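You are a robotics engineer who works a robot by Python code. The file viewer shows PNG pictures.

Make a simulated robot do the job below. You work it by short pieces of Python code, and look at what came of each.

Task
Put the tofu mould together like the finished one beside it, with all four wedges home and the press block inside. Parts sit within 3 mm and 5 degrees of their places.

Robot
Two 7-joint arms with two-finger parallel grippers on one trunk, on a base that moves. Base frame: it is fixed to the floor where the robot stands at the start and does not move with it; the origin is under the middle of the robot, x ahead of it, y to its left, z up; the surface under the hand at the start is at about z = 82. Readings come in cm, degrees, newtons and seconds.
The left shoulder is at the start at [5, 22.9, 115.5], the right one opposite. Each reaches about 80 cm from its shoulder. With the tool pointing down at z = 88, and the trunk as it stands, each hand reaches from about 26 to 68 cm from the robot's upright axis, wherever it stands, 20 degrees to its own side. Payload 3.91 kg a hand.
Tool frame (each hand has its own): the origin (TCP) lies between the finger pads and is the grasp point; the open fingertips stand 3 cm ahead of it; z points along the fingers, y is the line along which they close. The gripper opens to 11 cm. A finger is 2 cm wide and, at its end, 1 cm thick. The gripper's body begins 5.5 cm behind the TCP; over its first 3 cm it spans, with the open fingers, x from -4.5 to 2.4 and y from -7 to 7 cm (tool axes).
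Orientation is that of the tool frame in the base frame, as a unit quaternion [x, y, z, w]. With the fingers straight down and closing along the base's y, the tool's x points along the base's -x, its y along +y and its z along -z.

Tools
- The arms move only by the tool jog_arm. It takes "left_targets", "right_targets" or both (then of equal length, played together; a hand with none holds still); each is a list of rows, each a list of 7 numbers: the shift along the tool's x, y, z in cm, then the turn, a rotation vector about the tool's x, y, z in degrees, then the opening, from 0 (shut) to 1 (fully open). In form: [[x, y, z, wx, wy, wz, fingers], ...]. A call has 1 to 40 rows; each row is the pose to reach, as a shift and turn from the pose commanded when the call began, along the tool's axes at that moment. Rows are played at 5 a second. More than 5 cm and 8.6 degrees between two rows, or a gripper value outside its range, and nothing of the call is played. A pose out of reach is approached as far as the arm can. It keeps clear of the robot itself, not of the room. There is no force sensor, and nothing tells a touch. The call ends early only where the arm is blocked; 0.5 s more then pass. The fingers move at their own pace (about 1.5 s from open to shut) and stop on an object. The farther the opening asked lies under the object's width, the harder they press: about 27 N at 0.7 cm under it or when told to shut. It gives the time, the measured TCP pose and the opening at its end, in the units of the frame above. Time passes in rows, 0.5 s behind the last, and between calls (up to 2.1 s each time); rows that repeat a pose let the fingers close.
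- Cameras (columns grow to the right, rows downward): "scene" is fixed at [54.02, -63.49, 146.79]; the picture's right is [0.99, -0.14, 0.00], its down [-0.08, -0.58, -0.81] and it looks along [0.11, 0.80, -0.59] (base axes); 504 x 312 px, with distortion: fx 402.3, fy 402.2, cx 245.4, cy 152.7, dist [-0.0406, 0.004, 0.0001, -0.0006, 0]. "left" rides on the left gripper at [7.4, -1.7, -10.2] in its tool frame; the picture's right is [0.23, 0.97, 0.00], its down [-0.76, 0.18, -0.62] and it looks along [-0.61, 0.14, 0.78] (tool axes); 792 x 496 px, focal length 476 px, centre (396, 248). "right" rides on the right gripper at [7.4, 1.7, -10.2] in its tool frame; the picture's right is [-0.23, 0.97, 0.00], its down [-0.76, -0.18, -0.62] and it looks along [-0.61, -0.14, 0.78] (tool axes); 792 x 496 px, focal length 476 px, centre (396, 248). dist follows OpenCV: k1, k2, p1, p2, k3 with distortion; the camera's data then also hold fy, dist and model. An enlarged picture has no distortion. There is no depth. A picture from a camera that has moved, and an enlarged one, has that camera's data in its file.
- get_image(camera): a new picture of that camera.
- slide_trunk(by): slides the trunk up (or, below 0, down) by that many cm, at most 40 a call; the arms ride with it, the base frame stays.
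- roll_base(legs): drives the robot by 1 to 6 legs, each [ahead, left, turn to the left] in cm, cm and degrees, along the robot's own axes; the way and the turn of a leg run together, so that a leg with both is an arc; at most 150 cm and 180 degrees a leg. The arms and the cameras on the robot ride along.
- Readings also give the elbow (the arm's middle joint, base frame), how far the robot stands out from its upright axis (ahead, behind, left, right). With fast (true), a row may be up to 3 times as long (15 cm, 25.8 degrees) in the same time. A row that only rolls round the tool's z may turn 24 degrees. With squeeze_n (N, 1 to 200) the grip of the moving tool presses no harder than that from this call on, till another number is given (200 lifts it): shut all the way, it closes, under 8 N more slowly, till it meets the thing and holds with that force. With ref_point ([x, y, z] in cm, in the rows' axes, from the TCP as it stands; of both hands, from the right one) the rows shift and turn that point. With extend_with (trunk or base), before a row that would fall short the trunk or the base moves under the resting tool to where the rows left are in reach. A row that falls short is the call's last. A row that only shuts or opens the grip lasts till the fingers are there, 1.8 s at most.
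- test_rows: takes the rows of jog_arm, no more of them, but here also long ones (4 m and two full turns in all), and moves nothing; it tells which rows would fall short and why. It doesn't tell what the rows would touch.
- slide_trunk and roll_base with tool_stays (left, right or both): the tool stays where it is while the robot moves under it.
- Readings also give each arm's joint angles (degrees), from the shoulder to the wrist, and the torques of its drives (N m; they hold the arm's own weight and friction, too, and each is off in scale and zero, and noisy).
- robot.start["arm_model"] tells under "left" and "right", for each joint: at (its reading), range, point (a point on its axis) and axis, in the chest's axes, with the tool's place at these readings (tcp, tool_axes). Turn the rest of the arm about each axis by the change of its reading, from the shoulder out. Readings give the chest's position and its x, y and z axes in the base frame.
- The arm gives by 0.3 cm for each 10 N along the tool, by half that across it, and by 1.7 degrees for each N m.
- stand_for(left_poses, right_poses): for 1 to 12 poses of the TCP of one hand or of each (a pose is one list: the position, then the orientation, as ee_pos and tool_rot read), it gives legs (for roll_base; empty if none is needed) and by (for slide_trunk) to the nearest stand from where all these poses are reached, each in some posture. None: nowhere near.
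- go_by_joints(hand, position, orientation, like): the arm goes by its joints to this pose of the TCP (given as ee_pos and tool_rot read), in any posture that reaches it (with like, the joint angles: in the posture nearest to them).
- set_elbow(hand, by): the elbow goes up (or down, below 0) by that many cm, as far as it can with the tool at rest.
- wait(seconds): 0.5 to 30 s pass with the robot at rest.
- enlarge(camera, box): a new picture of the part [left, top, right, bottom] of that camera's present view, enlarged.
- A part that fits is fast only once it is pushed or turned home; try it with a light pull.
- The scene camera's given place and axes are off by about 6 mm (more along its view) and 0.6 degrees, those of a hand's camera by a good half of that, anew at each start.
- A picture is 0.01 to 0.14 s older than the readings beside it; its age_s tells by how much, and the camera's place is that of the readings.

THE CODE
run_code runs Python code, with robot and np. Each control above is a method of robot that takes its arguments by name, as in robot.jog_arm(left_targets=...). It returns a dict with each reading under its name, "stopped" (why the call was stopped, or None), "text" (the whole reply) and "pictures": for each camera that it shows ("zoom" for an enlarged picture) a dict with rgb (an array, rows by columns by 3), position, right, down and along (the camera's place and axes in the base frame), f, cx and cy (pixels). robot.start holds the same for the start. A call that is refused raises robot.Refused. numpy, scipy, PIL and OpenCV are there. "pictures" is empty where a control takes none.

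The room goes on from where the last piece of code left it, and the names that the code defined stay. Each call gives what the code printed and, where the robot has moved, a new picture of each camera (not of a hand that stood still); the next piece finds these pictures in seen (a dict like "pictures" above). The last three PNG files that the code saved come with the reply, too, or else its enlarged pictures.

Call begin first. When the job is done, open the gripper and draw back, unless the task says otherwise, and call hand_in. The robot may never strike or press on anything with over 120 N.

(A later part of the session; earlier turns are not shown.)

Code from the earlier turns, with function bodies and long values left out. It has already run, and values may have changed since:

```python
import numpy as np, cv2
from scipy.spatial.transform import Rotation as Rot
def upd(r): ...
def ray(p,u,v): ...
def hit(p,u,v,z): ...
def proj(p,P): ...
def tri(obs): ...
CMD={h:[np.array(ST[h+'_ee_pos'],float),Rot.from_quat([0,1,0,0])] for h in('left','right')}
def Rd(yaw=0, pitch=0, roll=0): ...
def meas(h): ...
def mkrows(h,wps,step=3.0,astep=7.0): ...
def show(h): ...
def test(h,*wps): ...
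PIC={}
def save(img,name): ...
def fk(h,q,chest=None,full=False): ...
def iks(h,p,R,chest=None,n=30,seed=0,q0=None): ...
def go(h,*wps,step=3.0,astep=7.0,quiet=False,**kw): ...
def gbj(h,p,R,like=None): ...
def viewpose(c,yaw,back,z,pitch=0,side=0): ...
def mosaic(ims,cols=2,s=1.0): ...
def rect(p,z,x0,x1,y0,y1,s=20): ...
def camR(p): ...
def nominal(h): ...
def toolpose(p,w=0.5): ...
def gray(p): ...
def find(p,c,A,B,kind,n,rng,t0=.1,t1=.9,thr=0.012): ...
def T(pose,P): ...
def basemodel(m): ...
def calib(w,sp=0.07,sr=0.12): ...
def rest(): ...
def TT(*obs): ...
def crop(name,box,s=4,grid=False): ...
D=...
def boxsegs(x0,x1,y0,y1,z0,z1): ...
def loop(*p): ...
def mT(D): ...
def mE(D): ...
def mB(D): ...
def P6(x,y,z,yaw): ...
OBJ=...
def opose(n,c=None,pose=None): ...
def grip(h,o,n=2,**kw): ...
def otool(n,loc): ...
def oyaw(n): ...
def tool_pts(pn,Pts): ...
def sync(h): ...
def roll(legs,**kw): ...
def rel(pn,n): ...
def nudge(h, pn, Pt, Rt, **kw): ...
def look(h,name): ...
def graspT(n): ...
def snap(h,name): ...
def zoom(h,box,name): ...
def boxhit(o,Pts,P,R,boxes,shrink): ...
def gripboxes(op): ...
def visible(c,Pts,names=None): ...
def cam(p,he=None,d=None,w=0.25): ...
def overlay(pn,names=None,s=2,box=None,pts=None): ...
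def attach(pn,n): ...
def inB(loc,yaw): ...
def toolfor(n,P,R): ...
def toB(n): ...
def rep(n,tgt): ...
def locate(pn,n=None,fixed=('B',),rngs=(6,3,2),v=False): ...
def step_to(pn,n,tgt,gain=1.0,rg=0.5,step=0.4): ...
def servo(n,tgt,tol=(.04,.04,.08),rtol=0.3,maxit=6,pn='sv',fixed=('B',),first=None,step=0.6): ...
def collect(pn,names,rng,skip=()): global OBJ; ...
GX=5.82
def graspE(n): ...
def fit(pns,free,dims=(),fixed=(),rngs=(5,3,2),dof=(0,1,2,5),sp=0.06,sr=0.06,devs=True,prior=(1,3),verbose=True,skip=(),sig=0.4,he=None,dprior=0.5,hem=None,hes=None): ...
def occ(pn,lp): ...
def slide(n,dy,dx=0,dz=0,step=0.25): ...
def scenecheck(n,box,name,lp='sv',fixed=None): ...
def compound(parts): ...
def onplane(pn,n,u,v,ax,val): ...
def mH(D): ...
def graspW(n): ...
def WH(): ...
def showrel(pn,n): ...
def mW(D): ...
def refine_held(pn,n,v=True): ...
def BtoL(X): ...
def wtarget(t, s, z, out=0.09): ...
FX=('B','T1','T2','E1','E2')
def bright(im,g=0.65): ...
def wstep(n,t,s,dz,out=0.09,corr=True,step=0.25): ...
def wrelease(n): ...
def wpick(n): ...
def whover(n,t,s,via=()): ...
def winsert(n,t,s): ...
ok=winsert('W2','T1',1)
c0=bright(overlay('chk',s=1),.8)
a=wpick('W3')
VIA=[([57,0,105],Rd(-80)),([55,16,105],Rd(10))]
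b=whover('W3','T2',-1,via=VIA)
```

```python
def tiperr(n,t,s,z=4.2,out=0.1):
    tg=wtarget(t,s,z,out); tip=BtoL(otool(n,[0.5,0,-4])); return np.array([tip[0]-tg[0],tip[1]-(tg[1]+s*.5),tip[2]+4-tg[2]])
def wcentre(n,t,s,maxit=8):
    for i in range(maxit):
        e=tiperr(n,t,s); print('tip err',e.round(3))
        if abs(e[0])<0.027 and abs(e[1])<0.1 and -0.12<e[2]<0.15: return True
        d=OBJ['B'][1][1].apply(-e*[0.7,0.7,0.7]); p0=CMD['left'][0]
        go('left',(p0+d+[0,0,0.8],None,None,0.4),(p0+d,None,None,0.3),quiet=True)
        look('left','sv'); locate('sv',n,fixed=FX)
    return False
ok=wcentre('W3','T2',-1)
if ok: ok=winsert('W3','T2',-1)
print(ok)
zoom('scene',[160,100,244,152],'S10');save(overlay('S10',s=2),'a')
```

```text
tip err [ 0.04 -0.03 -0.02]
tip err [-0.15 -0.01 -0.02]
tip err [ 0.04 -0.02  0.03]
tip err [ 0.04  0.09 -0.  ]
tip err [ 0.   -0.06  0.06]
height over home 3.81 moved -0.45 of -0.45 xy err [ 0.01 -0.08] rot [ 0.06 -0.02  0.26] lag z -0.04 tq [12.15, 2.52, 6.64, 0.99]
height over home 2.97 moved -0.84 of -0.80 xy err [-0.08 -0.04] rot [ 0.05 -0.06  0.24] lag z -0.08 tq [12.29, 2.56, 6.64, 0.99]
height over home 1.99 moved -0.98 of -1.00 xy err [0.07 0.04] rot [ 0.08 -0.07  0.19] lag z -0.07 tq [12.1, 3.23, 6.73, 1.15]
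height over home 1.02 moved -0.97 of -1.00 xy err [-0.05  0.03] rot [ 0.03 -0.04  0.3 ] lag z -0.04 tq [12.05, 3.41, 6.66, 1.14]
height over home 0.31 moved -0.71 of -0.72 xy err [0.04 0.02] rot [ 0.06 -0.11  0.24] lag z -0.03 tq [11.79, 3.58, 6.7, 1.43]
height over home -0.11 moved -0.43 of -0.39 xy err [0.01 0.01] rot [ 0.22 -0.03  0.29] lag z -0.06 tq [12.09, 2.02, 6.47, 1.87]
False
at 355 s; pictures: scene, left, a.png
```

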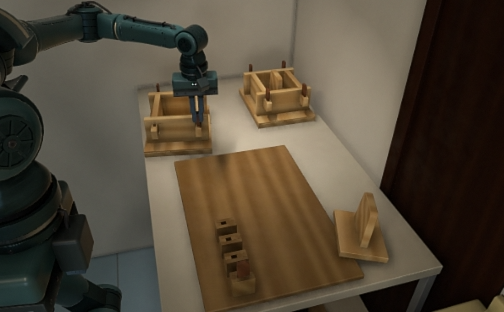

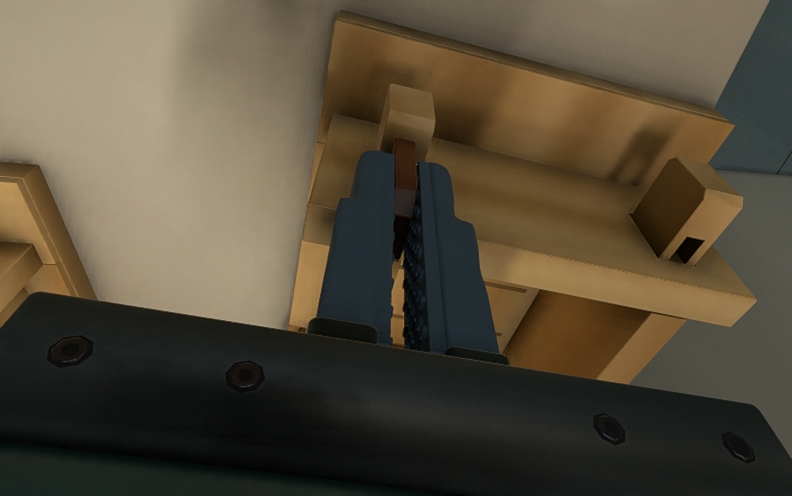

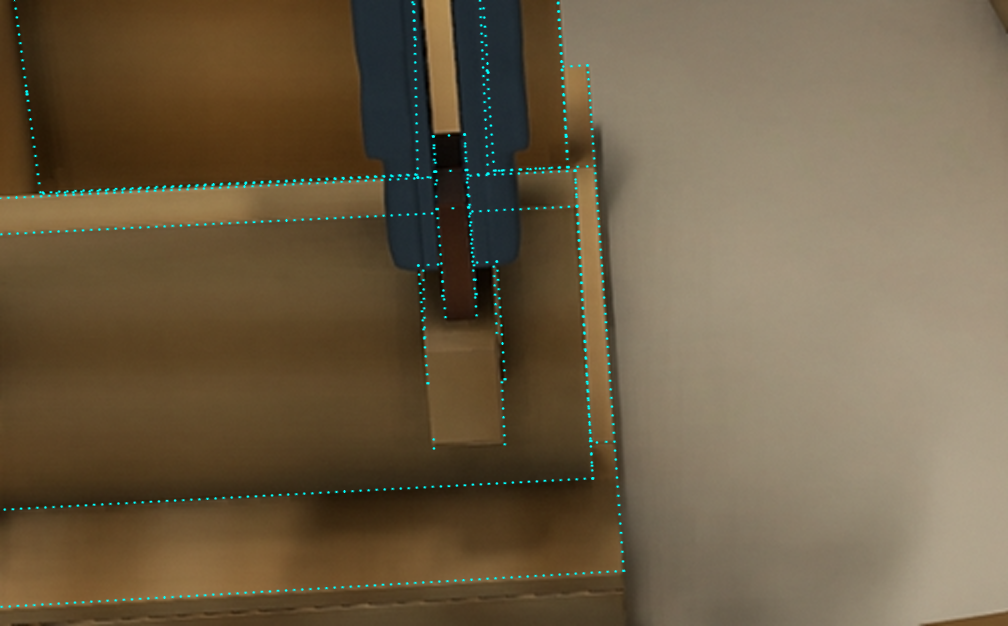

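```python
wrelease('W3')
fit(['chk'],['W3'],rngs=(5,3,2),devs=False,dof=range(6),prior=(.1,1)); rep('W3',wtarget('T2',-1,0))
c0=bright(overlay('chk',s=1),.8)
go('left',(CMD['left'][0]+[0,0,3],),quiet=True)
go('left',([55,16,103],Rd(10)),quiet=True);go('left',([57,0,103],Rd(-80)),quiet=True)
OBJ['W4'][1]=P6(*OBJ['W4'][1][0],7.5);OBJ['H4'][1]=P6(*OBJ['H4'][1][0],7.5)
a=wpick('W4')
save(mosaic([c0,a]),'a')
```

```text
n 28 med px 0.2 inl 0.93 {}
  W3 [53.9  31.43 89.49] [ -0.13   0.32 -90.42] moved [ 0.    0.02 -0.05  0.1   0.17  0.44] sd [0.02 0.04 0.08 0.89 0.35 0.46]
W3 in base [ 5.87 -8.21  5.78] err [ 0.    0.04 -0.16] rot [0.32 0.14 0.73]
W4 in tool [-1.09  0.22  4.67] [ 0.04 -0.17  0.16]
left t 373.1 pos [ 60.18 -17.99  91.84] err [-0.04  0.1   0.12] rot err [0.08 0.02 0.03] open 0.59 elb [44.22, 7.61, 112.84] J [79.1, -12.2, -87.2, 49.6, 78.4, -86.9, -110.7] chest 118.35
W4 in tool [-1.16 -0.    4.69] [-0.07 -0.14  0.2 ]
n 69 med px 0.23 inl 0.8 {}
  W4 [ 58.78 -18.23  95.04] [-0.12 -0.24  7.62] moved [-0.03  0.01 -0.02  0.03 -0.19  0.13] sd [0.02 0.01 0.03 0.09 0.06 0.19]
W4 in tool [-1.18  0.03  4.71] [-0.06  0.05  0.06]
at 377 s; pictures: scene, left, a.png
```

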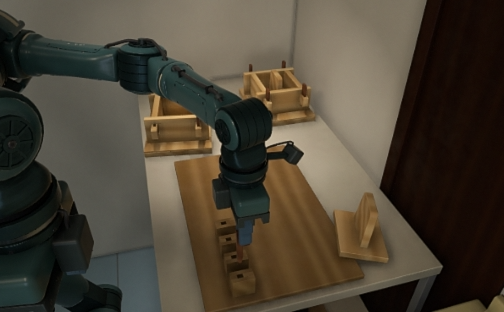

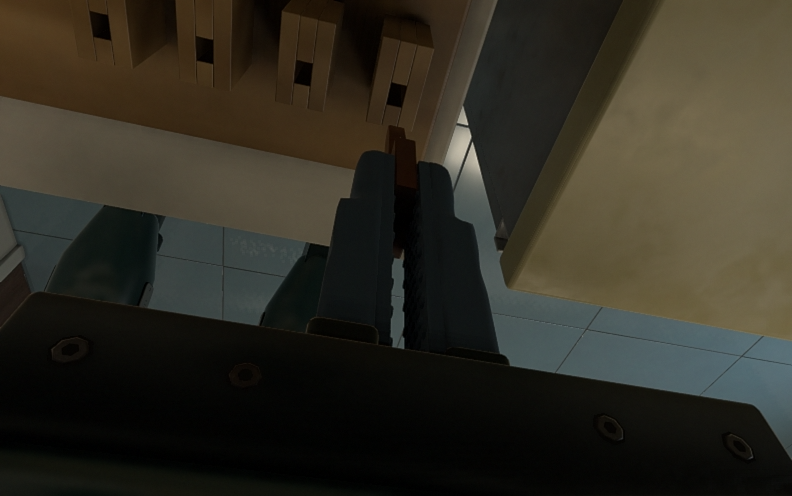

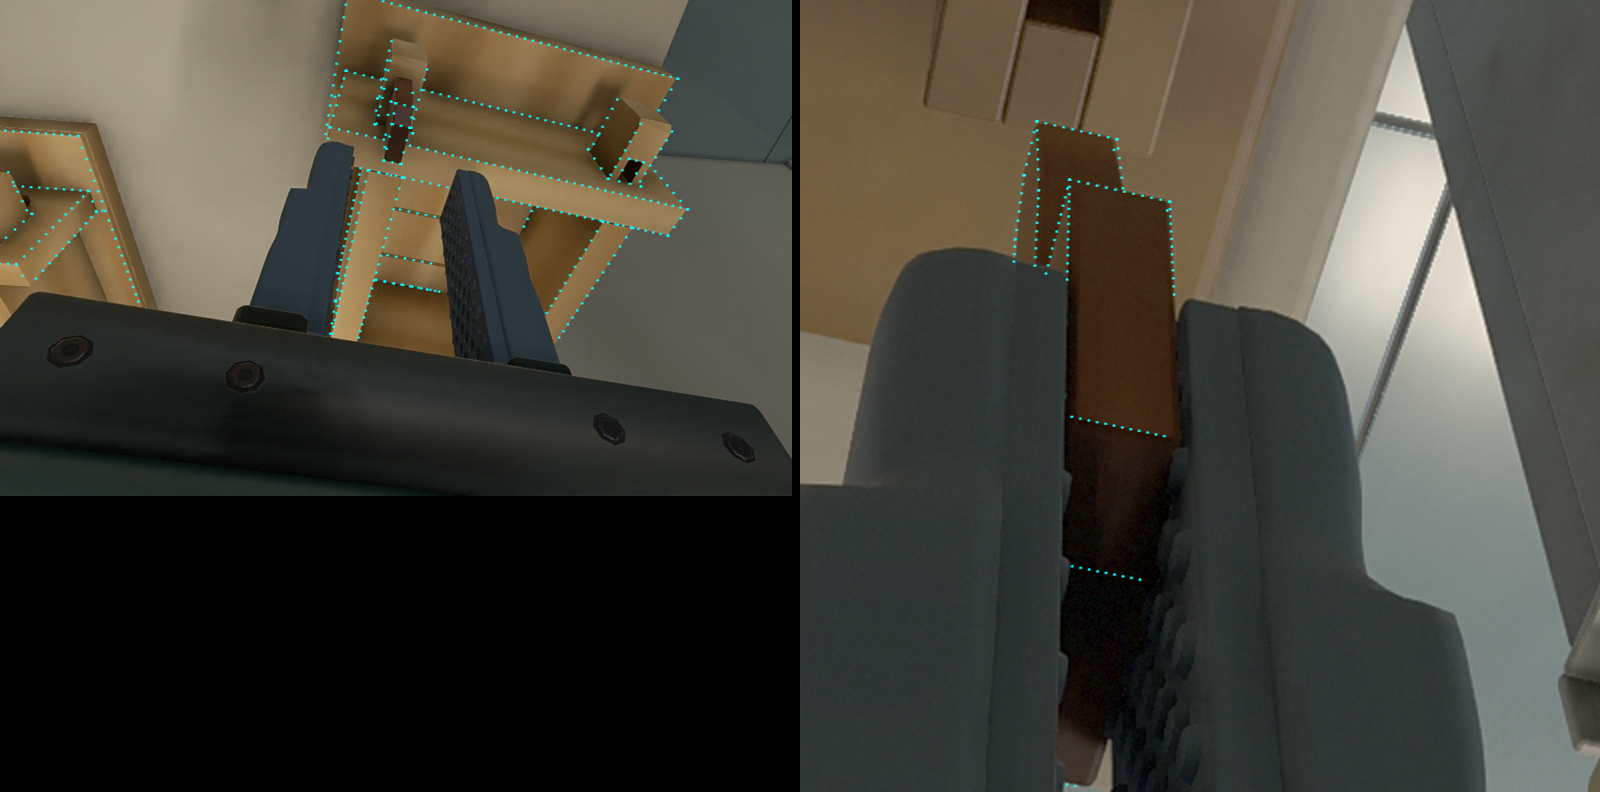

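```python
def whover(n,t,s,via=()):
    tg=wtarget(t,s,6.5,0.4)
    Pt,Rt=toolfor(n,*inB(tg[:3],tg[3])); p0=CMD['left'][0]
    go('left',([p0[0],p0[1],105],),quiet=True)
    for v in via: go('left',v,step=2.5,astep=7,quiet=True)
    go('left',([Pt[0],Pt[1],105],Rt),step=2.5,astep=7,quiet=True)
    go('left',(Pt,Rt),step=1.5)
    look('left','sv'); locate('sv',n,fixed=FX,v=True); rep(n,tg)
    servo(n,wtarget(t,s,4.8,0.18),first='sv',fixed=FX,maxit=1)
    servo(n,wtarget(t,s,4.25,0.12),first='sv',fixed=FX,maxit=1)
    ok=wcentre(n,t,s); print(ok)
    zoom('left',[335,60,467,180],'svz');PIC['svz']['d']=PIC['sv']['d']
    return bright(overlay('svz',[n,t,'E1','E2'],s=2,box=[200,100,600,496]))
b=whover('W4','T1',-1,via=[([57,-3,105],Rd(-80)),([50,16,105],Rd(10))])
zoom('scene',[125,100,209,152],'S10')
save(mosaic([b,overlay('S10',s=1.6)]),'a')
```

```text
left t 387.4 pos [ 42.19  30.46 100.93] err [-0.06  0.2   0.07] rot err [ 0.36 -0.18 -0.41] open 0.59 elb [17.19, 46.87, 118.55] J [69.5, 89.1, -66.5, 126.8, 91.1, -92.6, 125.9] chest 118.59
n 219 med px 0.3 inl 0.81 {}
  dev sv [-0.    0.1  -0.11  0.06  0.    0.02]
W4 in base [-5.85 -8.21 12.48] err [-0.07  0.28  0.04] rot [ 0.28 -0.13 -0.22]
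W4 in base [-5.9 -8.3 10.7] err [-0.12 -0.03 -0.03] rot [-0.23 -0.11  0.23]
W4 in base [-5.73 -8.2  10.2 ] err [0.05 0.01 0.01] rot [-0.21 -0.11  0.25]
tip err [ 0.06 -0.03  0.06]
tip err [0.06 0.06 0.02]
tip err [ 0.04 -0.06 -0.05]
tip err [ 0.02  0.04 -0.  ]
True
at 396 s; pictures: scene, left, a.png
```

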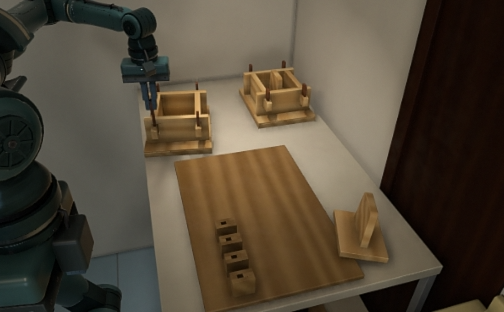

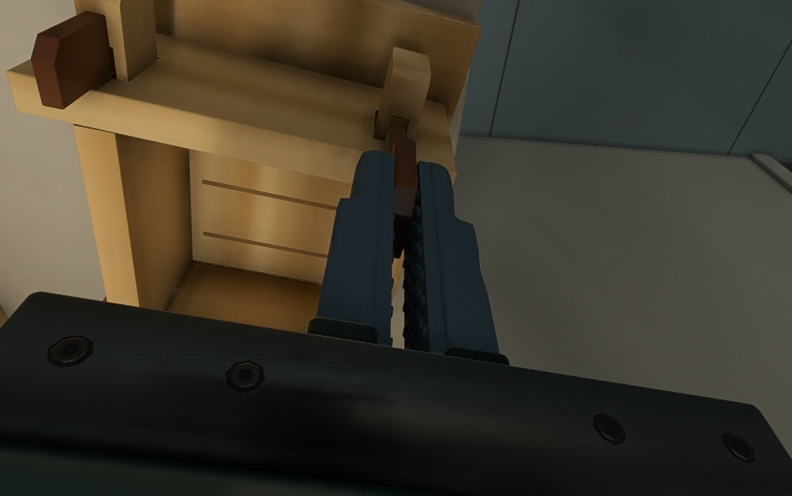

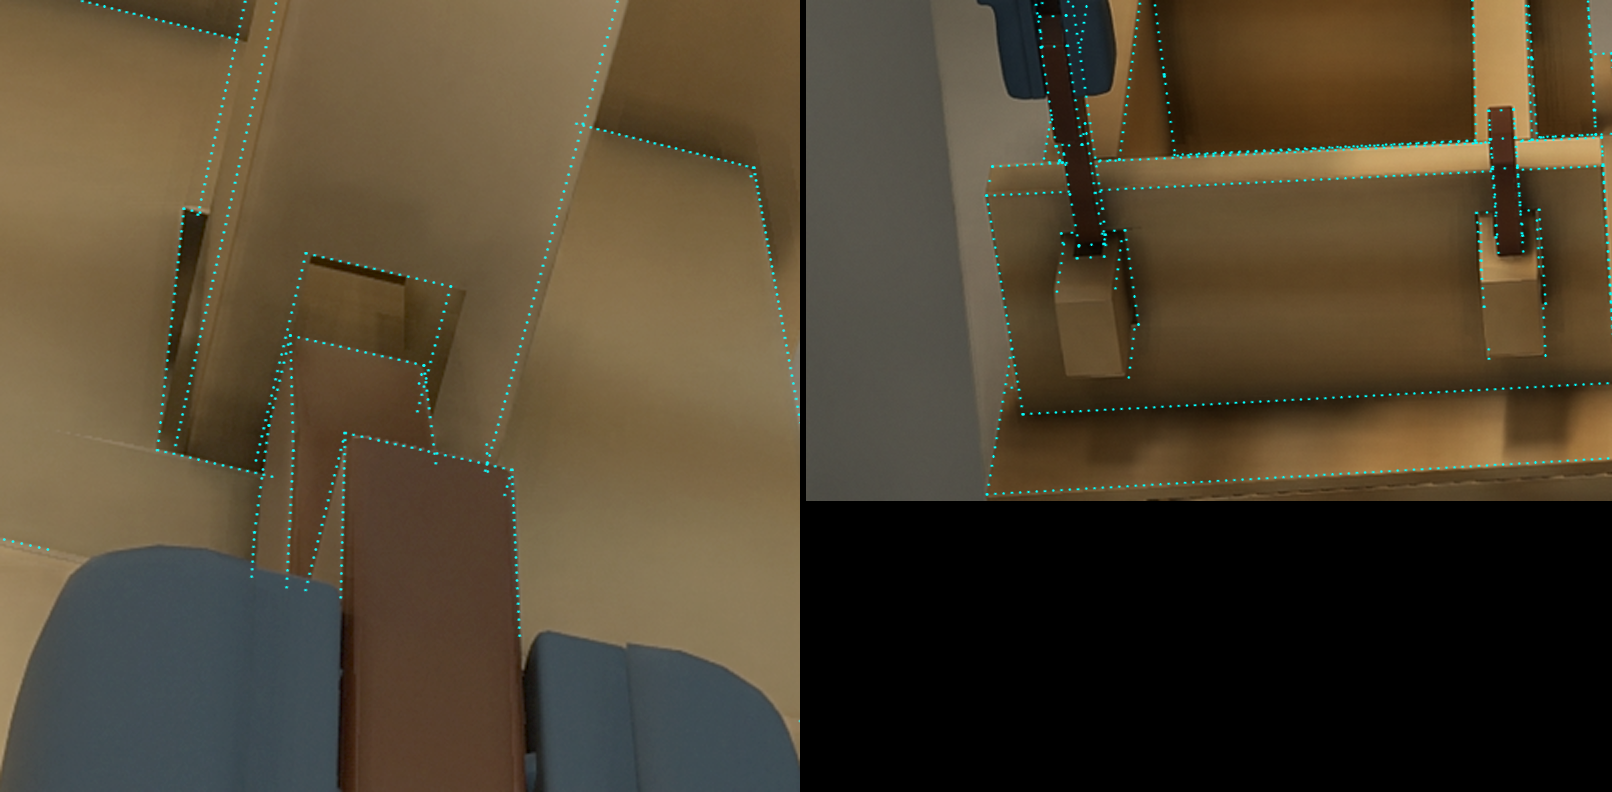

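```python
PIC['svz']['grp']='sv'
fit(['sv','svz'],['T1','T2','E2'],fixed=['B','E1'],rngs=(7,4,2),dof=(0,1,5),prior=(.1,.4),sp=.12,sr=.12)
attach('sv','W4'); rep('T1',[-GX,0,-.48,90]);rep('T2',[GX,0,-.48,90]);rep('E2',[0,-7.3,0,0])
a=bright(overlay('svz',['W4','T1','E2'],s=2,box=[200,100,600,496]))
ok=wcentre('W4','T1',-1); print(ok)
zoom('left',[335,60,467,180],'svz');PIC['svz']['d']=PIC['sv']['d']
save(mosaic([a,bright(overlay('svz',['W4','T1','E2'],s=2,box=[200,100,600,496]))]),'a')
```

```text
n 317 med px 0.16 inl 0.94 {}
  T1 [42.43 39.95 83.23] [-0.22 -0.05 88.55] moved [-0.03 -0.01  0.    0.    0.   -0.18] sd [0.03 0.02 0.17]
  T2 [54.11 39.54 83.23] [-0.1  -0.03 88.69] moved [ 0.04 -0.07  0.    0.    0.   -0.16] sd [0.01 0.03 0.09]
  E2 [48.1  32.45 83.75] [ 0.09 -0.04 -1.84] moved [-0.   -0.02  0.    0.    0.   -0.02] sd [0.01 0.02 0.08]
  dev sv [-0.04  0.1  -0.1  -0.03 -0.09  0.12]
T1 in base [-5.81  0.03 -0.48] err [ 0.01  0.03 -0.  ] rot [ 0.05 -0.22 -0.01]
T2 in base [ 5.87 -0.09 -0.48] err [ 0.05 -0.09 -0.  ] rot [ 0.03 -0.1   0.14]
E2 in base [ 0.05 -7.33  0.04] err [ 0.05 -0.03  0.04] rot [ 0.09 -0.04 -0.39]
tip err [0.08 0.02 0.04]
tip err [-0.08 -0.09  0.06]
tip err [ 0.04  0.02 -0.03]
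tip err [ 0.04  0.02 -0.03]
tip err [ 0.04  0.01 -0.02]
tip err [-0.04  0.11  0.03]
tip err [ 0.02 -0.14 -0.09]
tip err [-0.04 -0.03  0.14]
False
at 412 s; pictures: scene, a.png
```

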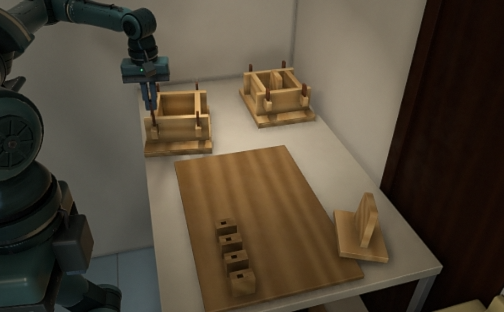

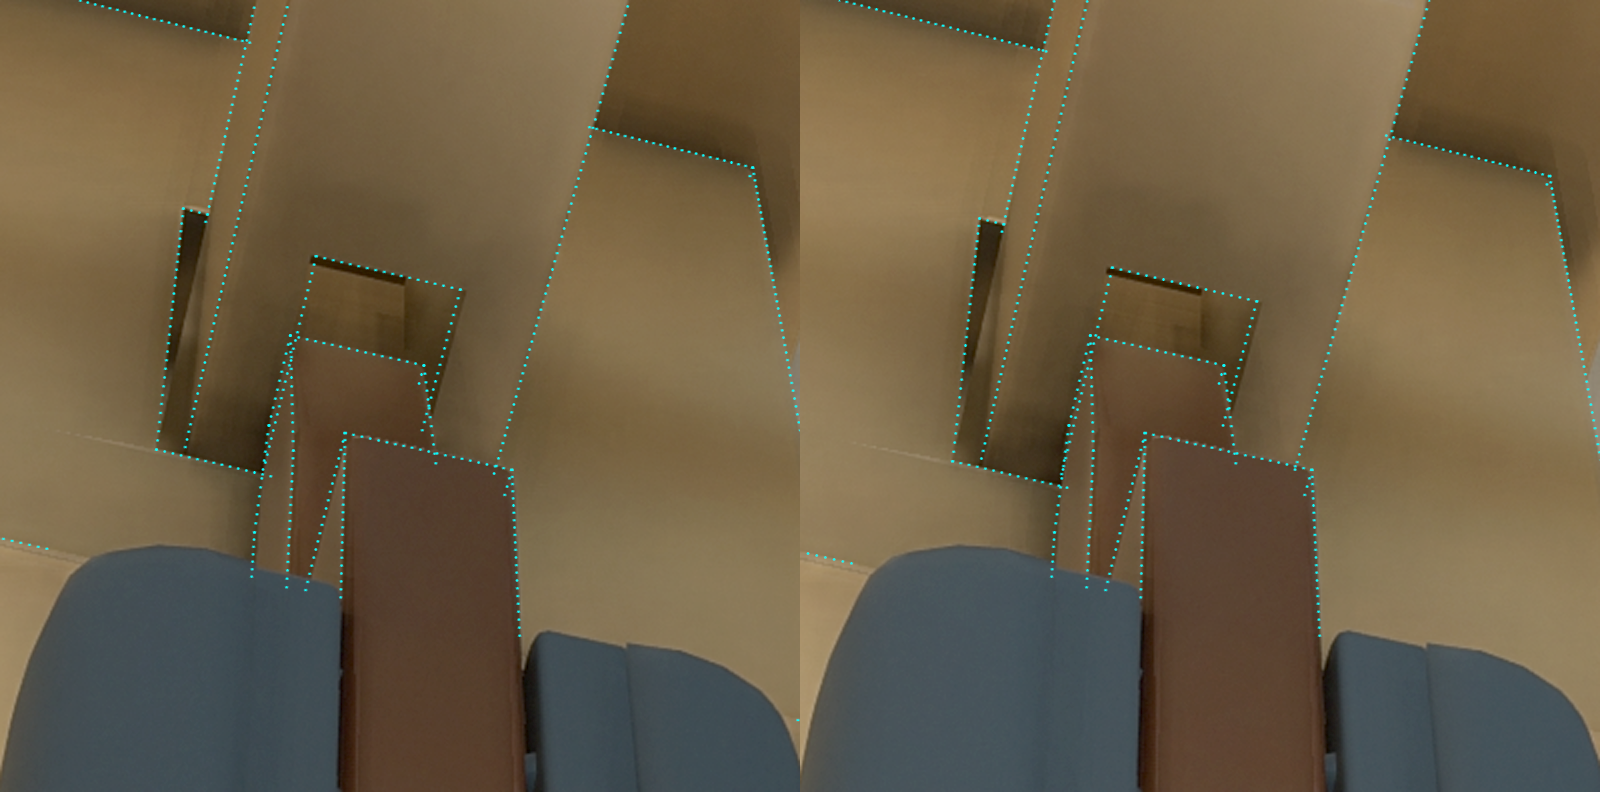

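```python
print(tiperr('W4','T1',-1).round(3))
ok=wcentre('W4','T1',-1,maxit=5); e=tiperr('W4','T1',-1); print(ok,e.round(3))
if abs(e[0])<0.045:
    r1,hh=wstep('W4','T1',-1,-(0.2+e[2]+0.2),corr=False,step=0.15); print(tiperr('W4','T1',-1).round(3))
zoom('left',[335,60,467,180],'svz');PIC['svz']['d']=PIC['sv']['d']
save(bright(overlay('svz',['W4','T1','E2'],s=2,box=[200,100,600,496])),'a')
```

```text
[ 0.07 -0.01 -0.02]
tip err [ 0.07 -0.01 -0.02]
tip err [-0.04  0.02  0.04]
tip err [ 0.02 -0.07 -0.03]
True [ 0.02 -0.07 -0.03]
height over home 3.76 moved -0.41 of -0.37 xy err [0. 0.] rot [-0.2  -0.06  0.38] lag z 0.00 tq [6.78, 4.15, 5.88, 0.48]
[ 0.01 -0.   -0.43]
at 417 s; pictures: scene, left, a.png
```

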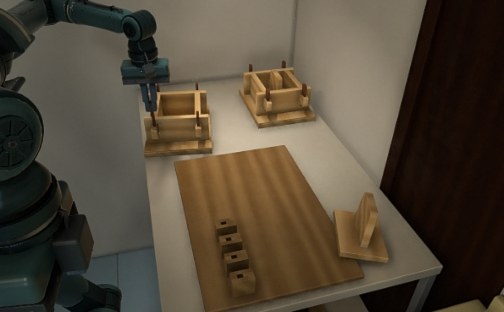

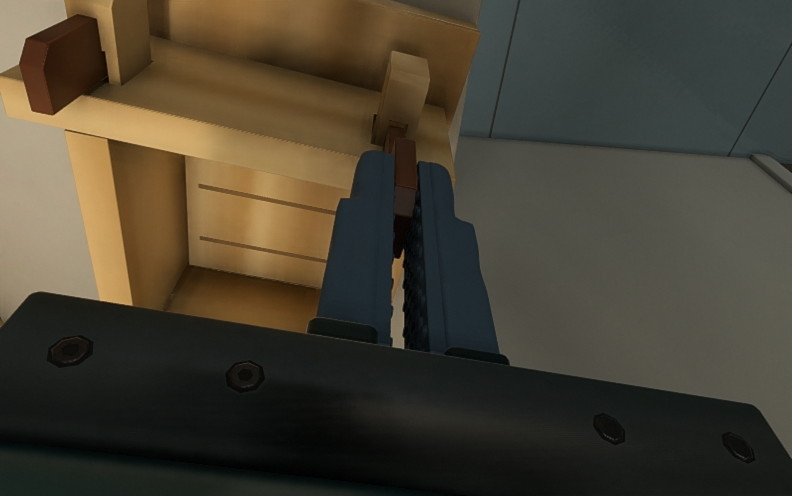

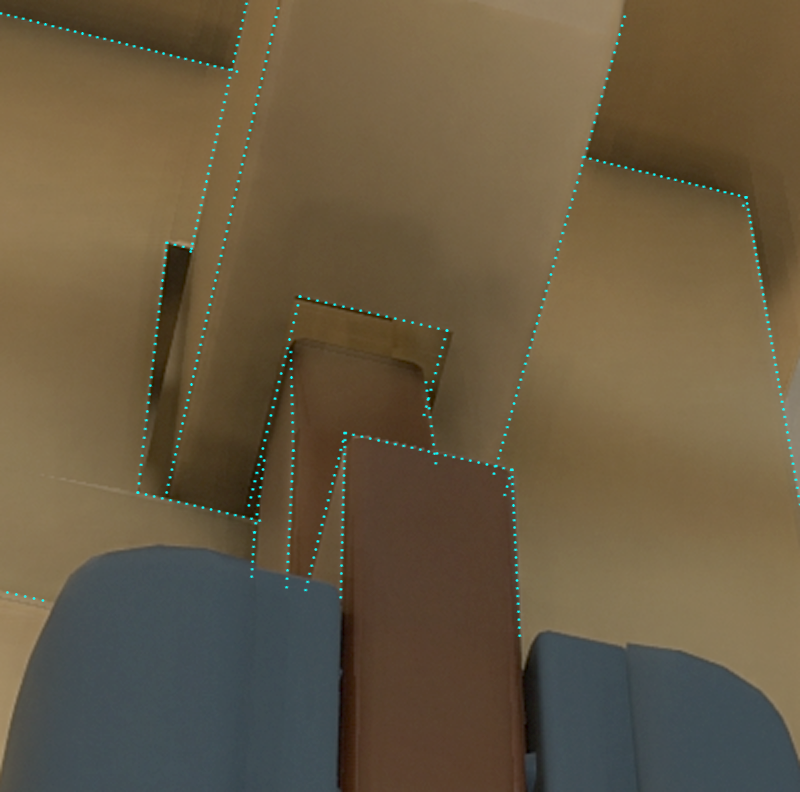

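```python
good=True
for dz in(-0.6,-1.0,-1.0):
    e,hh=wstep('W4','T1',-1,dz,corr=(dz!=-0.6))
    if e>0.18: good=False;print('resistance');break
if good:
    e,hh=wstep('W4','T1',-1,-(hh-0.3),corr=True,step=0.2)
    e,hh=wstep('W4','T1',-1,-(hh+0.1),corr=False,step=0.12)
    if hh<0.1:
        wrelease('W4')
        fit(['chk'],['W4'],rngs=(5,3,2),devs=False,dof=range(6),prior=(.1,1)); rep('W4',wtarget('T1',-1,0))
zoom('scene',[130,72,240,160],'S11');save(crop('S11',[0,0,504,312],3),'a')
zoom('scene',[315,180,425,275],'S12');save(crop('S12',[0,0,504,312],2),'b')
```

```text
height over home 3.25 moved -0.51 of -0.60 xy err [0.   0.08] rot [-0.18 -0.08  0.39] lag z 0.09 tq [6.97, 4.36, 5.84, 0.47]
height over home 2.22 moved -1.03 of -1.00 xy err [0.01 0.01] rot [-0.18 -0.09  0.4 ] lag z 0.06 tq [6.76, 4.38, 5.94, 0.7]
height over home 1.21 moved -1.01 of -1.00 xy err [0.02 0.01] rot [-0.19 -0.1   0.4 ] lag z 0.05 tq [7.04, 4.83, 5.79, 0.79]
height over home 0.27 moved -0.94 of -0.91 xy err [-0.01 -0.01] rot [-0.26 -0.    0.29] lag z 0.02 tq [7.08, 4.58, 5.89, 1.0]
height over home -0.01 moved -0.28 of -0.37 xy err [-0.   -0.01] rot [-0.25 -0.03  0.27] lag z 0.10 tq [6.62, 5.09, 5.57, 1.06]
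n 35 med px 0.26 inl 0.74 {}
  W4 [42.18 31.72 89.62] [ -0.28  -1.08 -90.61] moved [ 0.01  0.05 -0.01 -0.82  0.32  0.56] sd [0.02 0.04 0.08 0.44 0.35 0.53]
W4 in base [-5.85 -8.21  5.91] err [-0.02 -0.02 -0.03] rot [-1.08  0.27  0.84]
at 429 s; pictures: scene, left, a.png, b.png
```

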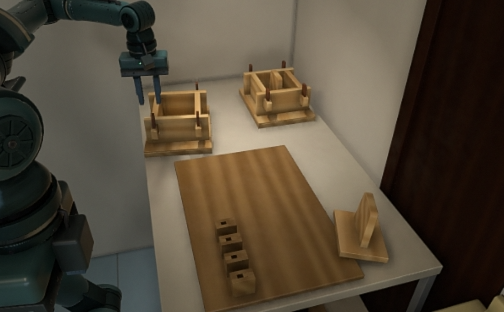

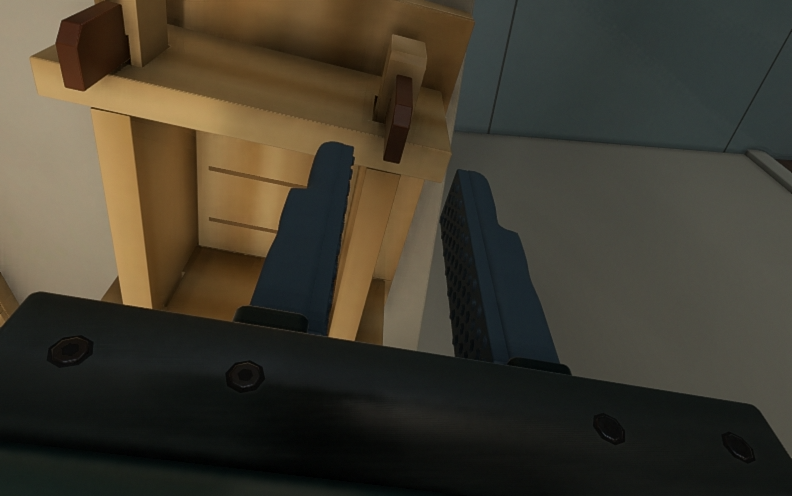

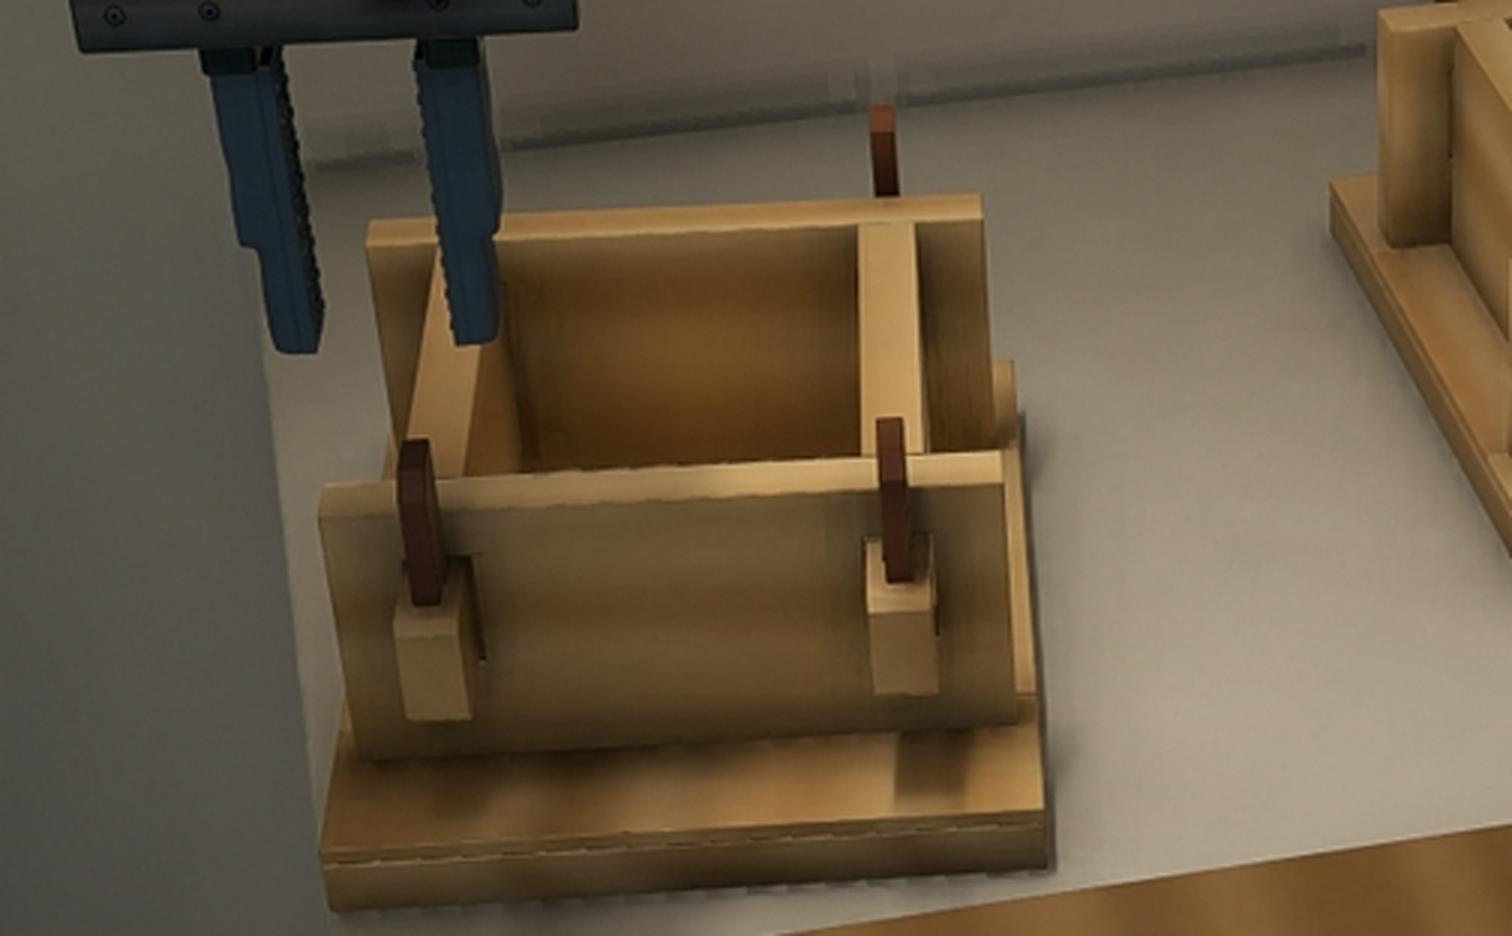

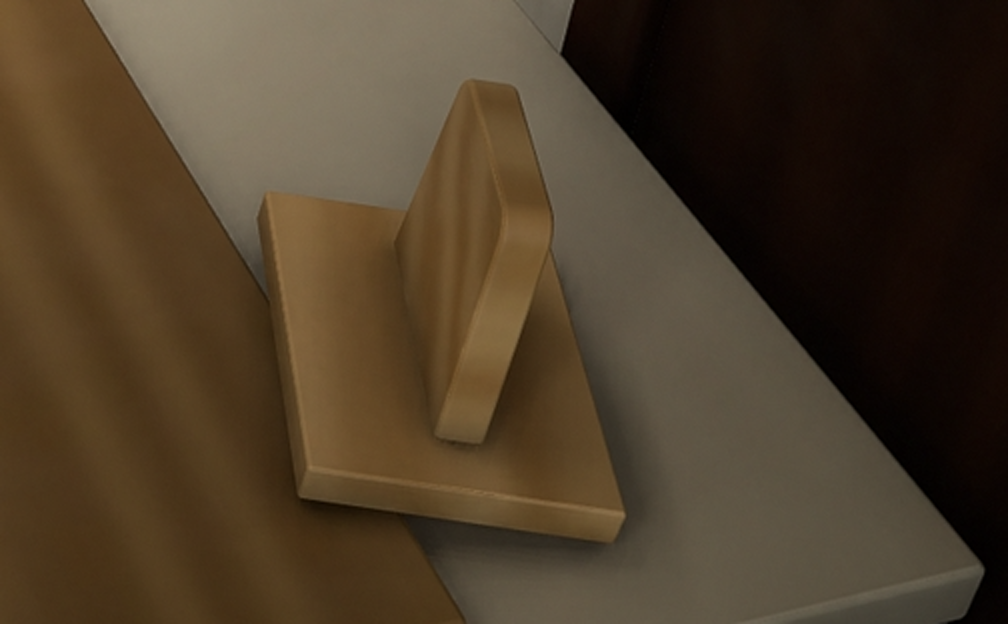

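```python
go('left',(CMD['left'][0]+[0,0,4],),quiet=True)
go('left',([48,18,105],Rd(0),1.0),quiet=True)
go('left',([42,16,104],Rd(-90,-8))); look('left','K0')
go('left',([42,-2,104],Rd(-90,-8))); look('left','K1')
go('left',([58,-2,104],Rd(-20,0)),quiet=True)
go('left',([70,-5,104],Rd(-15,14))); look('left','K2')
save(mosaic([bright(PIC[n]['rgb'],.7) for n in ['K0','K1']]),'a')
```

```text
left t 435.9 pos [ 41.79  16.09 104.15] err [-0.21  0.09  0.15] rot err [-0.13 -0.09  0.08] open 11.02 elb [32.55, 41.49, 115.71] J [77.7, 57.8, -67.3, 134.1, 91.7, -110.8, -15.4] chest 118.98
left t 438.0 pos [ 41.96  -1.99 103.92] err [-0.04  0.01 -0.08] rot err [0.11 0.14 0.25] open 11.02 elb [44.21, 25.23, 121.78] J [96.0, 21.0, -87.8, 119.3, 98.3, -99.0, 8.6] chest 118.81
left t 442.5 pos [ 70.15  -4.98 104.19] err [0.15 0.02 0.19] rot err [ 0.36  0.16 -0.01] open 11.02 elb [45.54, 18.25, 120.95] J [93.7, 8.1, -89.6, 60.1, 84.2, -81.7, 37.2] chest 119.32
at 443 s; pictures: scene, left, a.png
```

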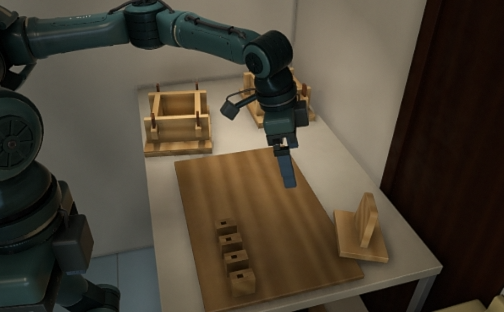

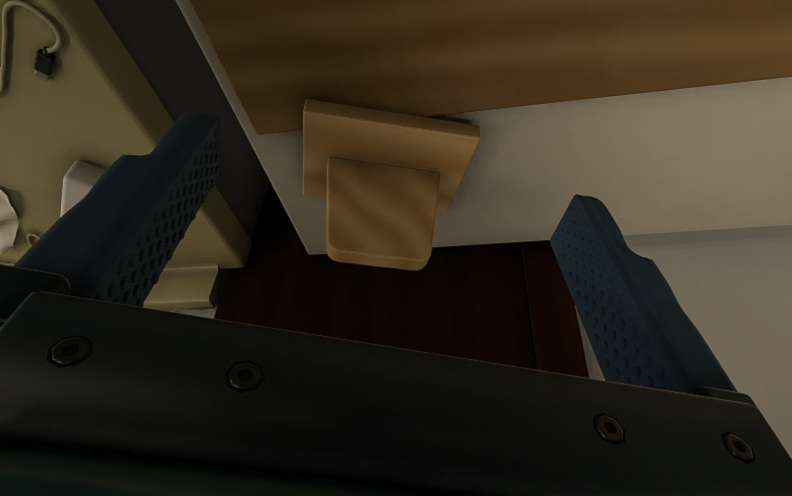

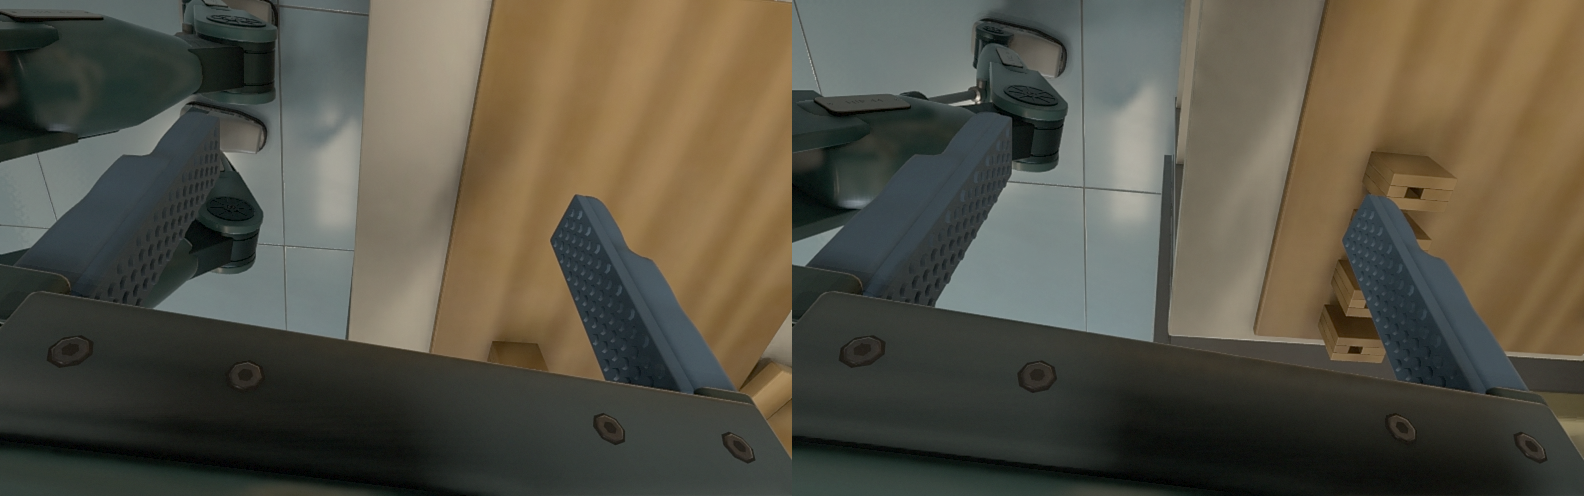

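```python
print('right knee hub',TT(('K0',228,210),('K1',236,95)))
print('right knee front',TT(('K0',263,215),('K1',277,105)))
print('right knee outer front',TT(('K0',255,262),('K1',266,163)))
print('right toe',TT(('K0',266,135),('K1',275,58)))
k=TT(('K0',228,210),('K1',236,95))
print('left knee',hit(cam(PIC['K0']),240,20,k[2]),hit(cam(PIC['K0']),277,28,k[2]))
print('table edge',[hit(cam(PIC['K1']),*q,81.9) for q in((397,0),(377,335))],hit(cam(PIC['K0']),368,0,81.9))
print('counter',hit(cam(PIC['K1']),372,157,0),hit(cam(PIC['K1']),362,335,60))
zoom('left',[280,80,500,290],'K2z');PIC['K2z']['grp']='K2'
S=cam(PIC['S12'])
def T2v(a,b): X,e=tri([(cam(PIC['K2']),*a),(S,b[0]/2,b[1]/2)]); return np.r_[X,e.max()]
c_nl=T2v((304,111),(308,468)); c_fl=T2v((480,138),(268,193)); c_nr=T2v((303,195),(626,512))
print(c_nl,c_fl,c_nr)
print('bottom',T2v((306,99),(300,497)),T2v((479,126),(258,218)))
print('handle foot',T2v((327,158),(436,438)),T2v((440,172),(394,245)))
print('handle top',T2v((334,249),(503,205)),T2v((420,260),(472,82)))
save(bright(crop('K2z',[0,0,792,496],2),.8),'a')
```

```text
right knee hub [ 23.58 -15.63  47.62   0.14]
right knee front [ 28.81 -16.2   46.05   0.25]
right knee outer front [ 28.36 -24.83  47.06   0.15]
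right toe [ 20.14 -19.15   1.43   0.26]
left knee [23.52 12.01 47.62] [28.19 12.14 47.62]
table edge [array([41.31,  2.46, 81.9 ]), array([ 45.72, -24.18,  81.9 ])] [39.55 20.16 81.9 ]
counter [ 46.25 -37.53   0.  ] [ 47.25 -43.53  60.  ]
[ 79.89 -13.14  84.59   0.03] [82.71 -0.75 83.97  0.02] [ 89.28 -15.27  83.62   0.01]
bottom [ 79.79 -13.2   83.34   0.03] [82.5  -0.79 82.86  0.03]
handle foot [ 84.33 -12.28  84.35   0.07] [86.24 -3.56 83.81  0.04]
handle top [ 85.46 -10.72  92.44   0.07] [86.88 -4.9  92.11  0.01]
at 443 s; pictures: a.png
```

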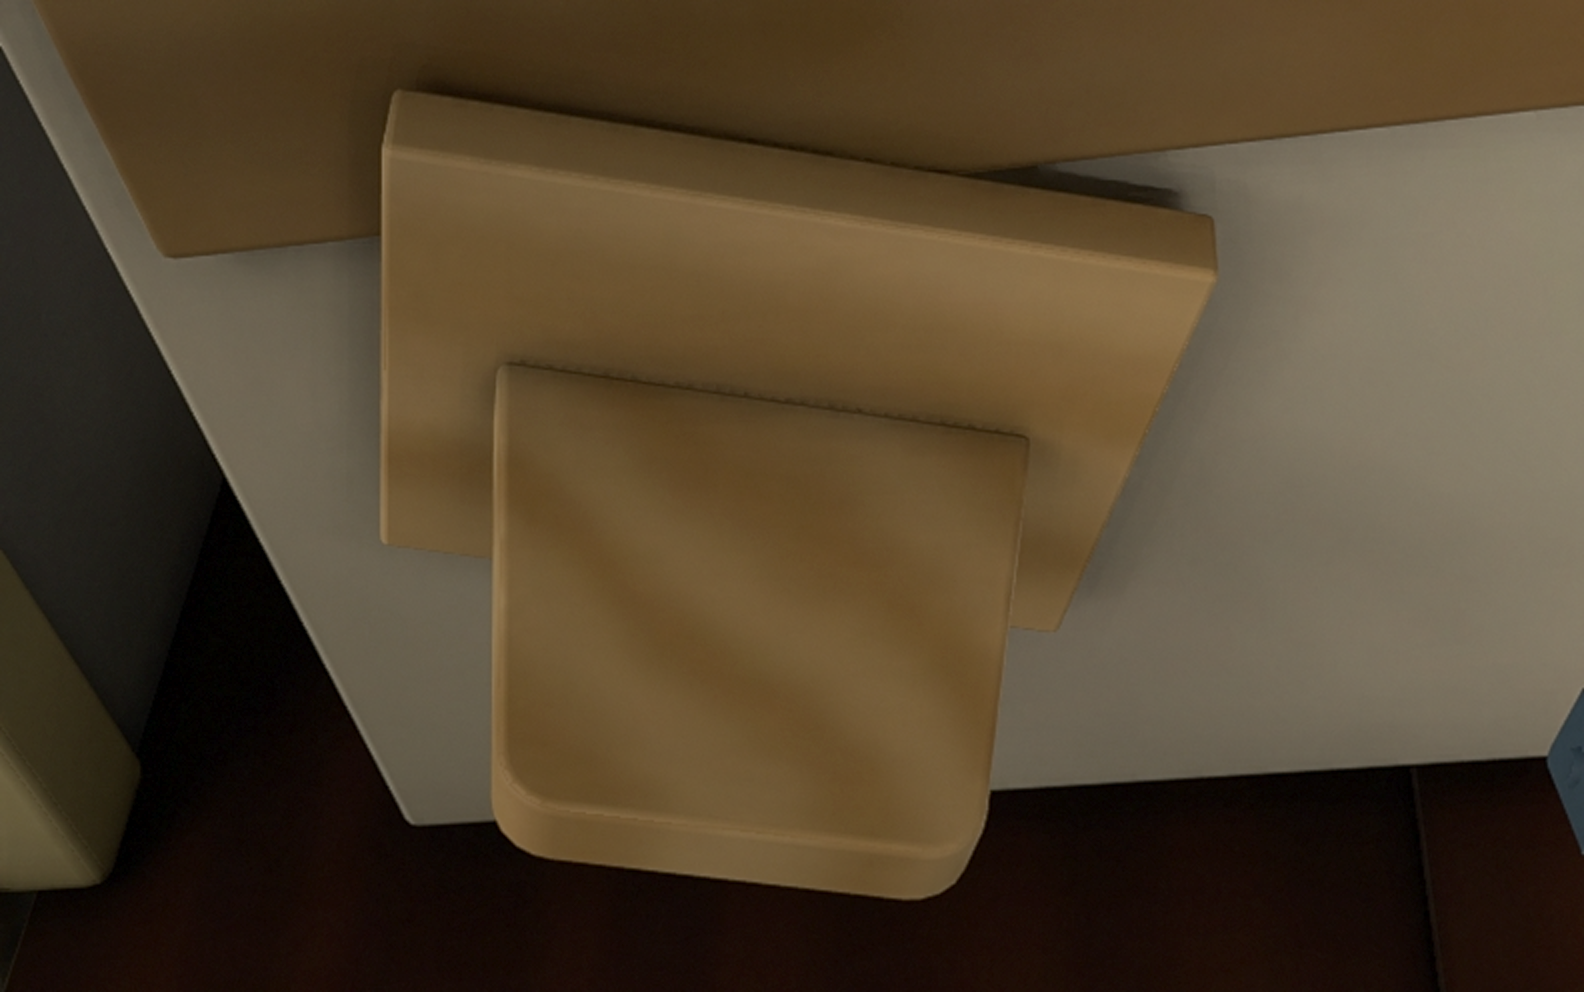

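```python
D.update(px=4.83,py=6.35,pz=1.25,kt=0.75,kb=4.45,kc=3.55,kh=9.6)
def mK(D):
    px,py,pz,t,b,c,h=[D[k] for k in 'px py pz kt kb kc kh'.split()]
    S=boxsegs(-px,px,-py,py,0,pz); f=(h-1.2-pz)/(h-pz); cm=b+(c-b)*f
    for x in(-t,t):
        S+=[([x,-b,pz],[x,b,pz]),([x,-c+1.1,h],[x,c-1.1,h])]
        for s in(-1,1): S+=[([x,s*b,pz],[x,s*cm,h-1.2])]
    for s in(-1,1): S+=[([-t,s*b,pz],[t,s*b,pz])]
    return [(a,q,'step') for a,q in S],[[-px,px,-py,py,0,pz],[-t,t,-c,c,0,h-.4],[-t,t,-c+.8,c-.8,0,h],[-t,t,-(b+c)/2,(b+c)/2,0,(h+pz)/2],[-t,t,-(3*b+c)/4,(3*b+c)/4,0,(h+3*pz)/4],[-t,t,-(b+3*c)/4,(b+3*c)/4,0,(3*h+pz)/4]]
ex=c_nr[:3]-c_nl[:3];ey=c_fl[:3]-c_nl[:3];print(np.linalg.norm(ex),np.linalg.norm(ey))
Rk=Rot.align_vectors([ex/np.linalg.norm(ex),ey/np.linalg.norm(ey)],[[1,0,0],[0,1,0]])[0]
OBJ['K']=[mK,(c_nl[:3]+ex/2+ey/2-Rk.apply([0,0,1.25]),Rk)]
fit(['K2','K2z','S12'],['K'],dims='px py pz kt kb kc kh'.split(),rngs=(8,5,3),dof=range(6),sp=.1,sr=.1,prior=(.5,2))
save(mosaic([bright(overlay('K2z',['K'],s=1),.8),overlay('S12',['K'],s=1.5)]),'a')
go('left',([55,10,108],Rd(-10,0)),([45,24,110],Rd(20,0)))
go('right',([36,-42,112],Rd(-70,20))); a=look('right','Rr0')['rgb']
go('right',([28,-46,112],Rd(-115,25))); b=look('right','Rr1')['rgb']
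save(mosaic([bright(a),bright(b)]),'b')
```

```text
9.676871669181688 12.722431031139344
n 433 med px 0.25 inl 0.78 {'px': 4.888, 'py': 6.396, 'pz': 1.185, 'kt': 0.728, 'kb': 4.501, 'kc': 3.584, 'kh': 9.699}
  K [85.83 -8.05 82.57] [ -2.18   5.84 -12.67] moved [-0.03 -0.05  0.02  0.62 -0.03  0.22] sd [0.05 0.08 0.1  0.1  0.13 0.08]
  dev K2 [-0.04 -0.   -0.02  0.07  0.08 -0.11]
left t 446.2 pos [ 45.12  24.05 110.12] err [0.12 0.05 0.12] rot err [-0.13  0.09 -0.08] open 11.02 elb [25.14, 45.06, 121.87] J [103.0, 73.7, -84.1, 122.1, 103.3, -103.4, 69.8] chest 119.07
right t 449.0 pos [ 36.04 -42.22 112.07] err [ 0.04 -0.22  0.07] rot err [ 0.29  0.23 -0.27] open 10.99 elb [18.43, -60.63, 121.9] J [138.4, 85.4, -109.2, 143.8, -80.1, 116.2, -54.3] chest 119.07
right hand would fall short: row 1, 2, 3, 4, 5, 6, 7 (row 1: joint 4, 6 at its end (1 is at the shoulder); short by 0.7 cm and 3.0 degrees; the last pose is in reach with the trunk moved by -5.0 cm; with extend_with the robot looks for a place from which the rows are in reach)
Traceback (most recent call last):
  File "code77", line 18, in <module>
    go('right',([28,-46,112],Rd(-115,25))); b=look('right','Rr1')['rgb']
    ~~^^^^^^^^^^^^^^^^^^^^^^^^^^^^^^^^^^^^
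  File "code7", line 8, in go
    print(t['text']); raise RuntimeError('would fall short')
                      ^^^^^^^^^^^^^^^^^^^^^^^^^^^^^^^^^^^^^^
RuntimeError: would fall short
at 450 s; pictures: scene, right, left, a.png
```

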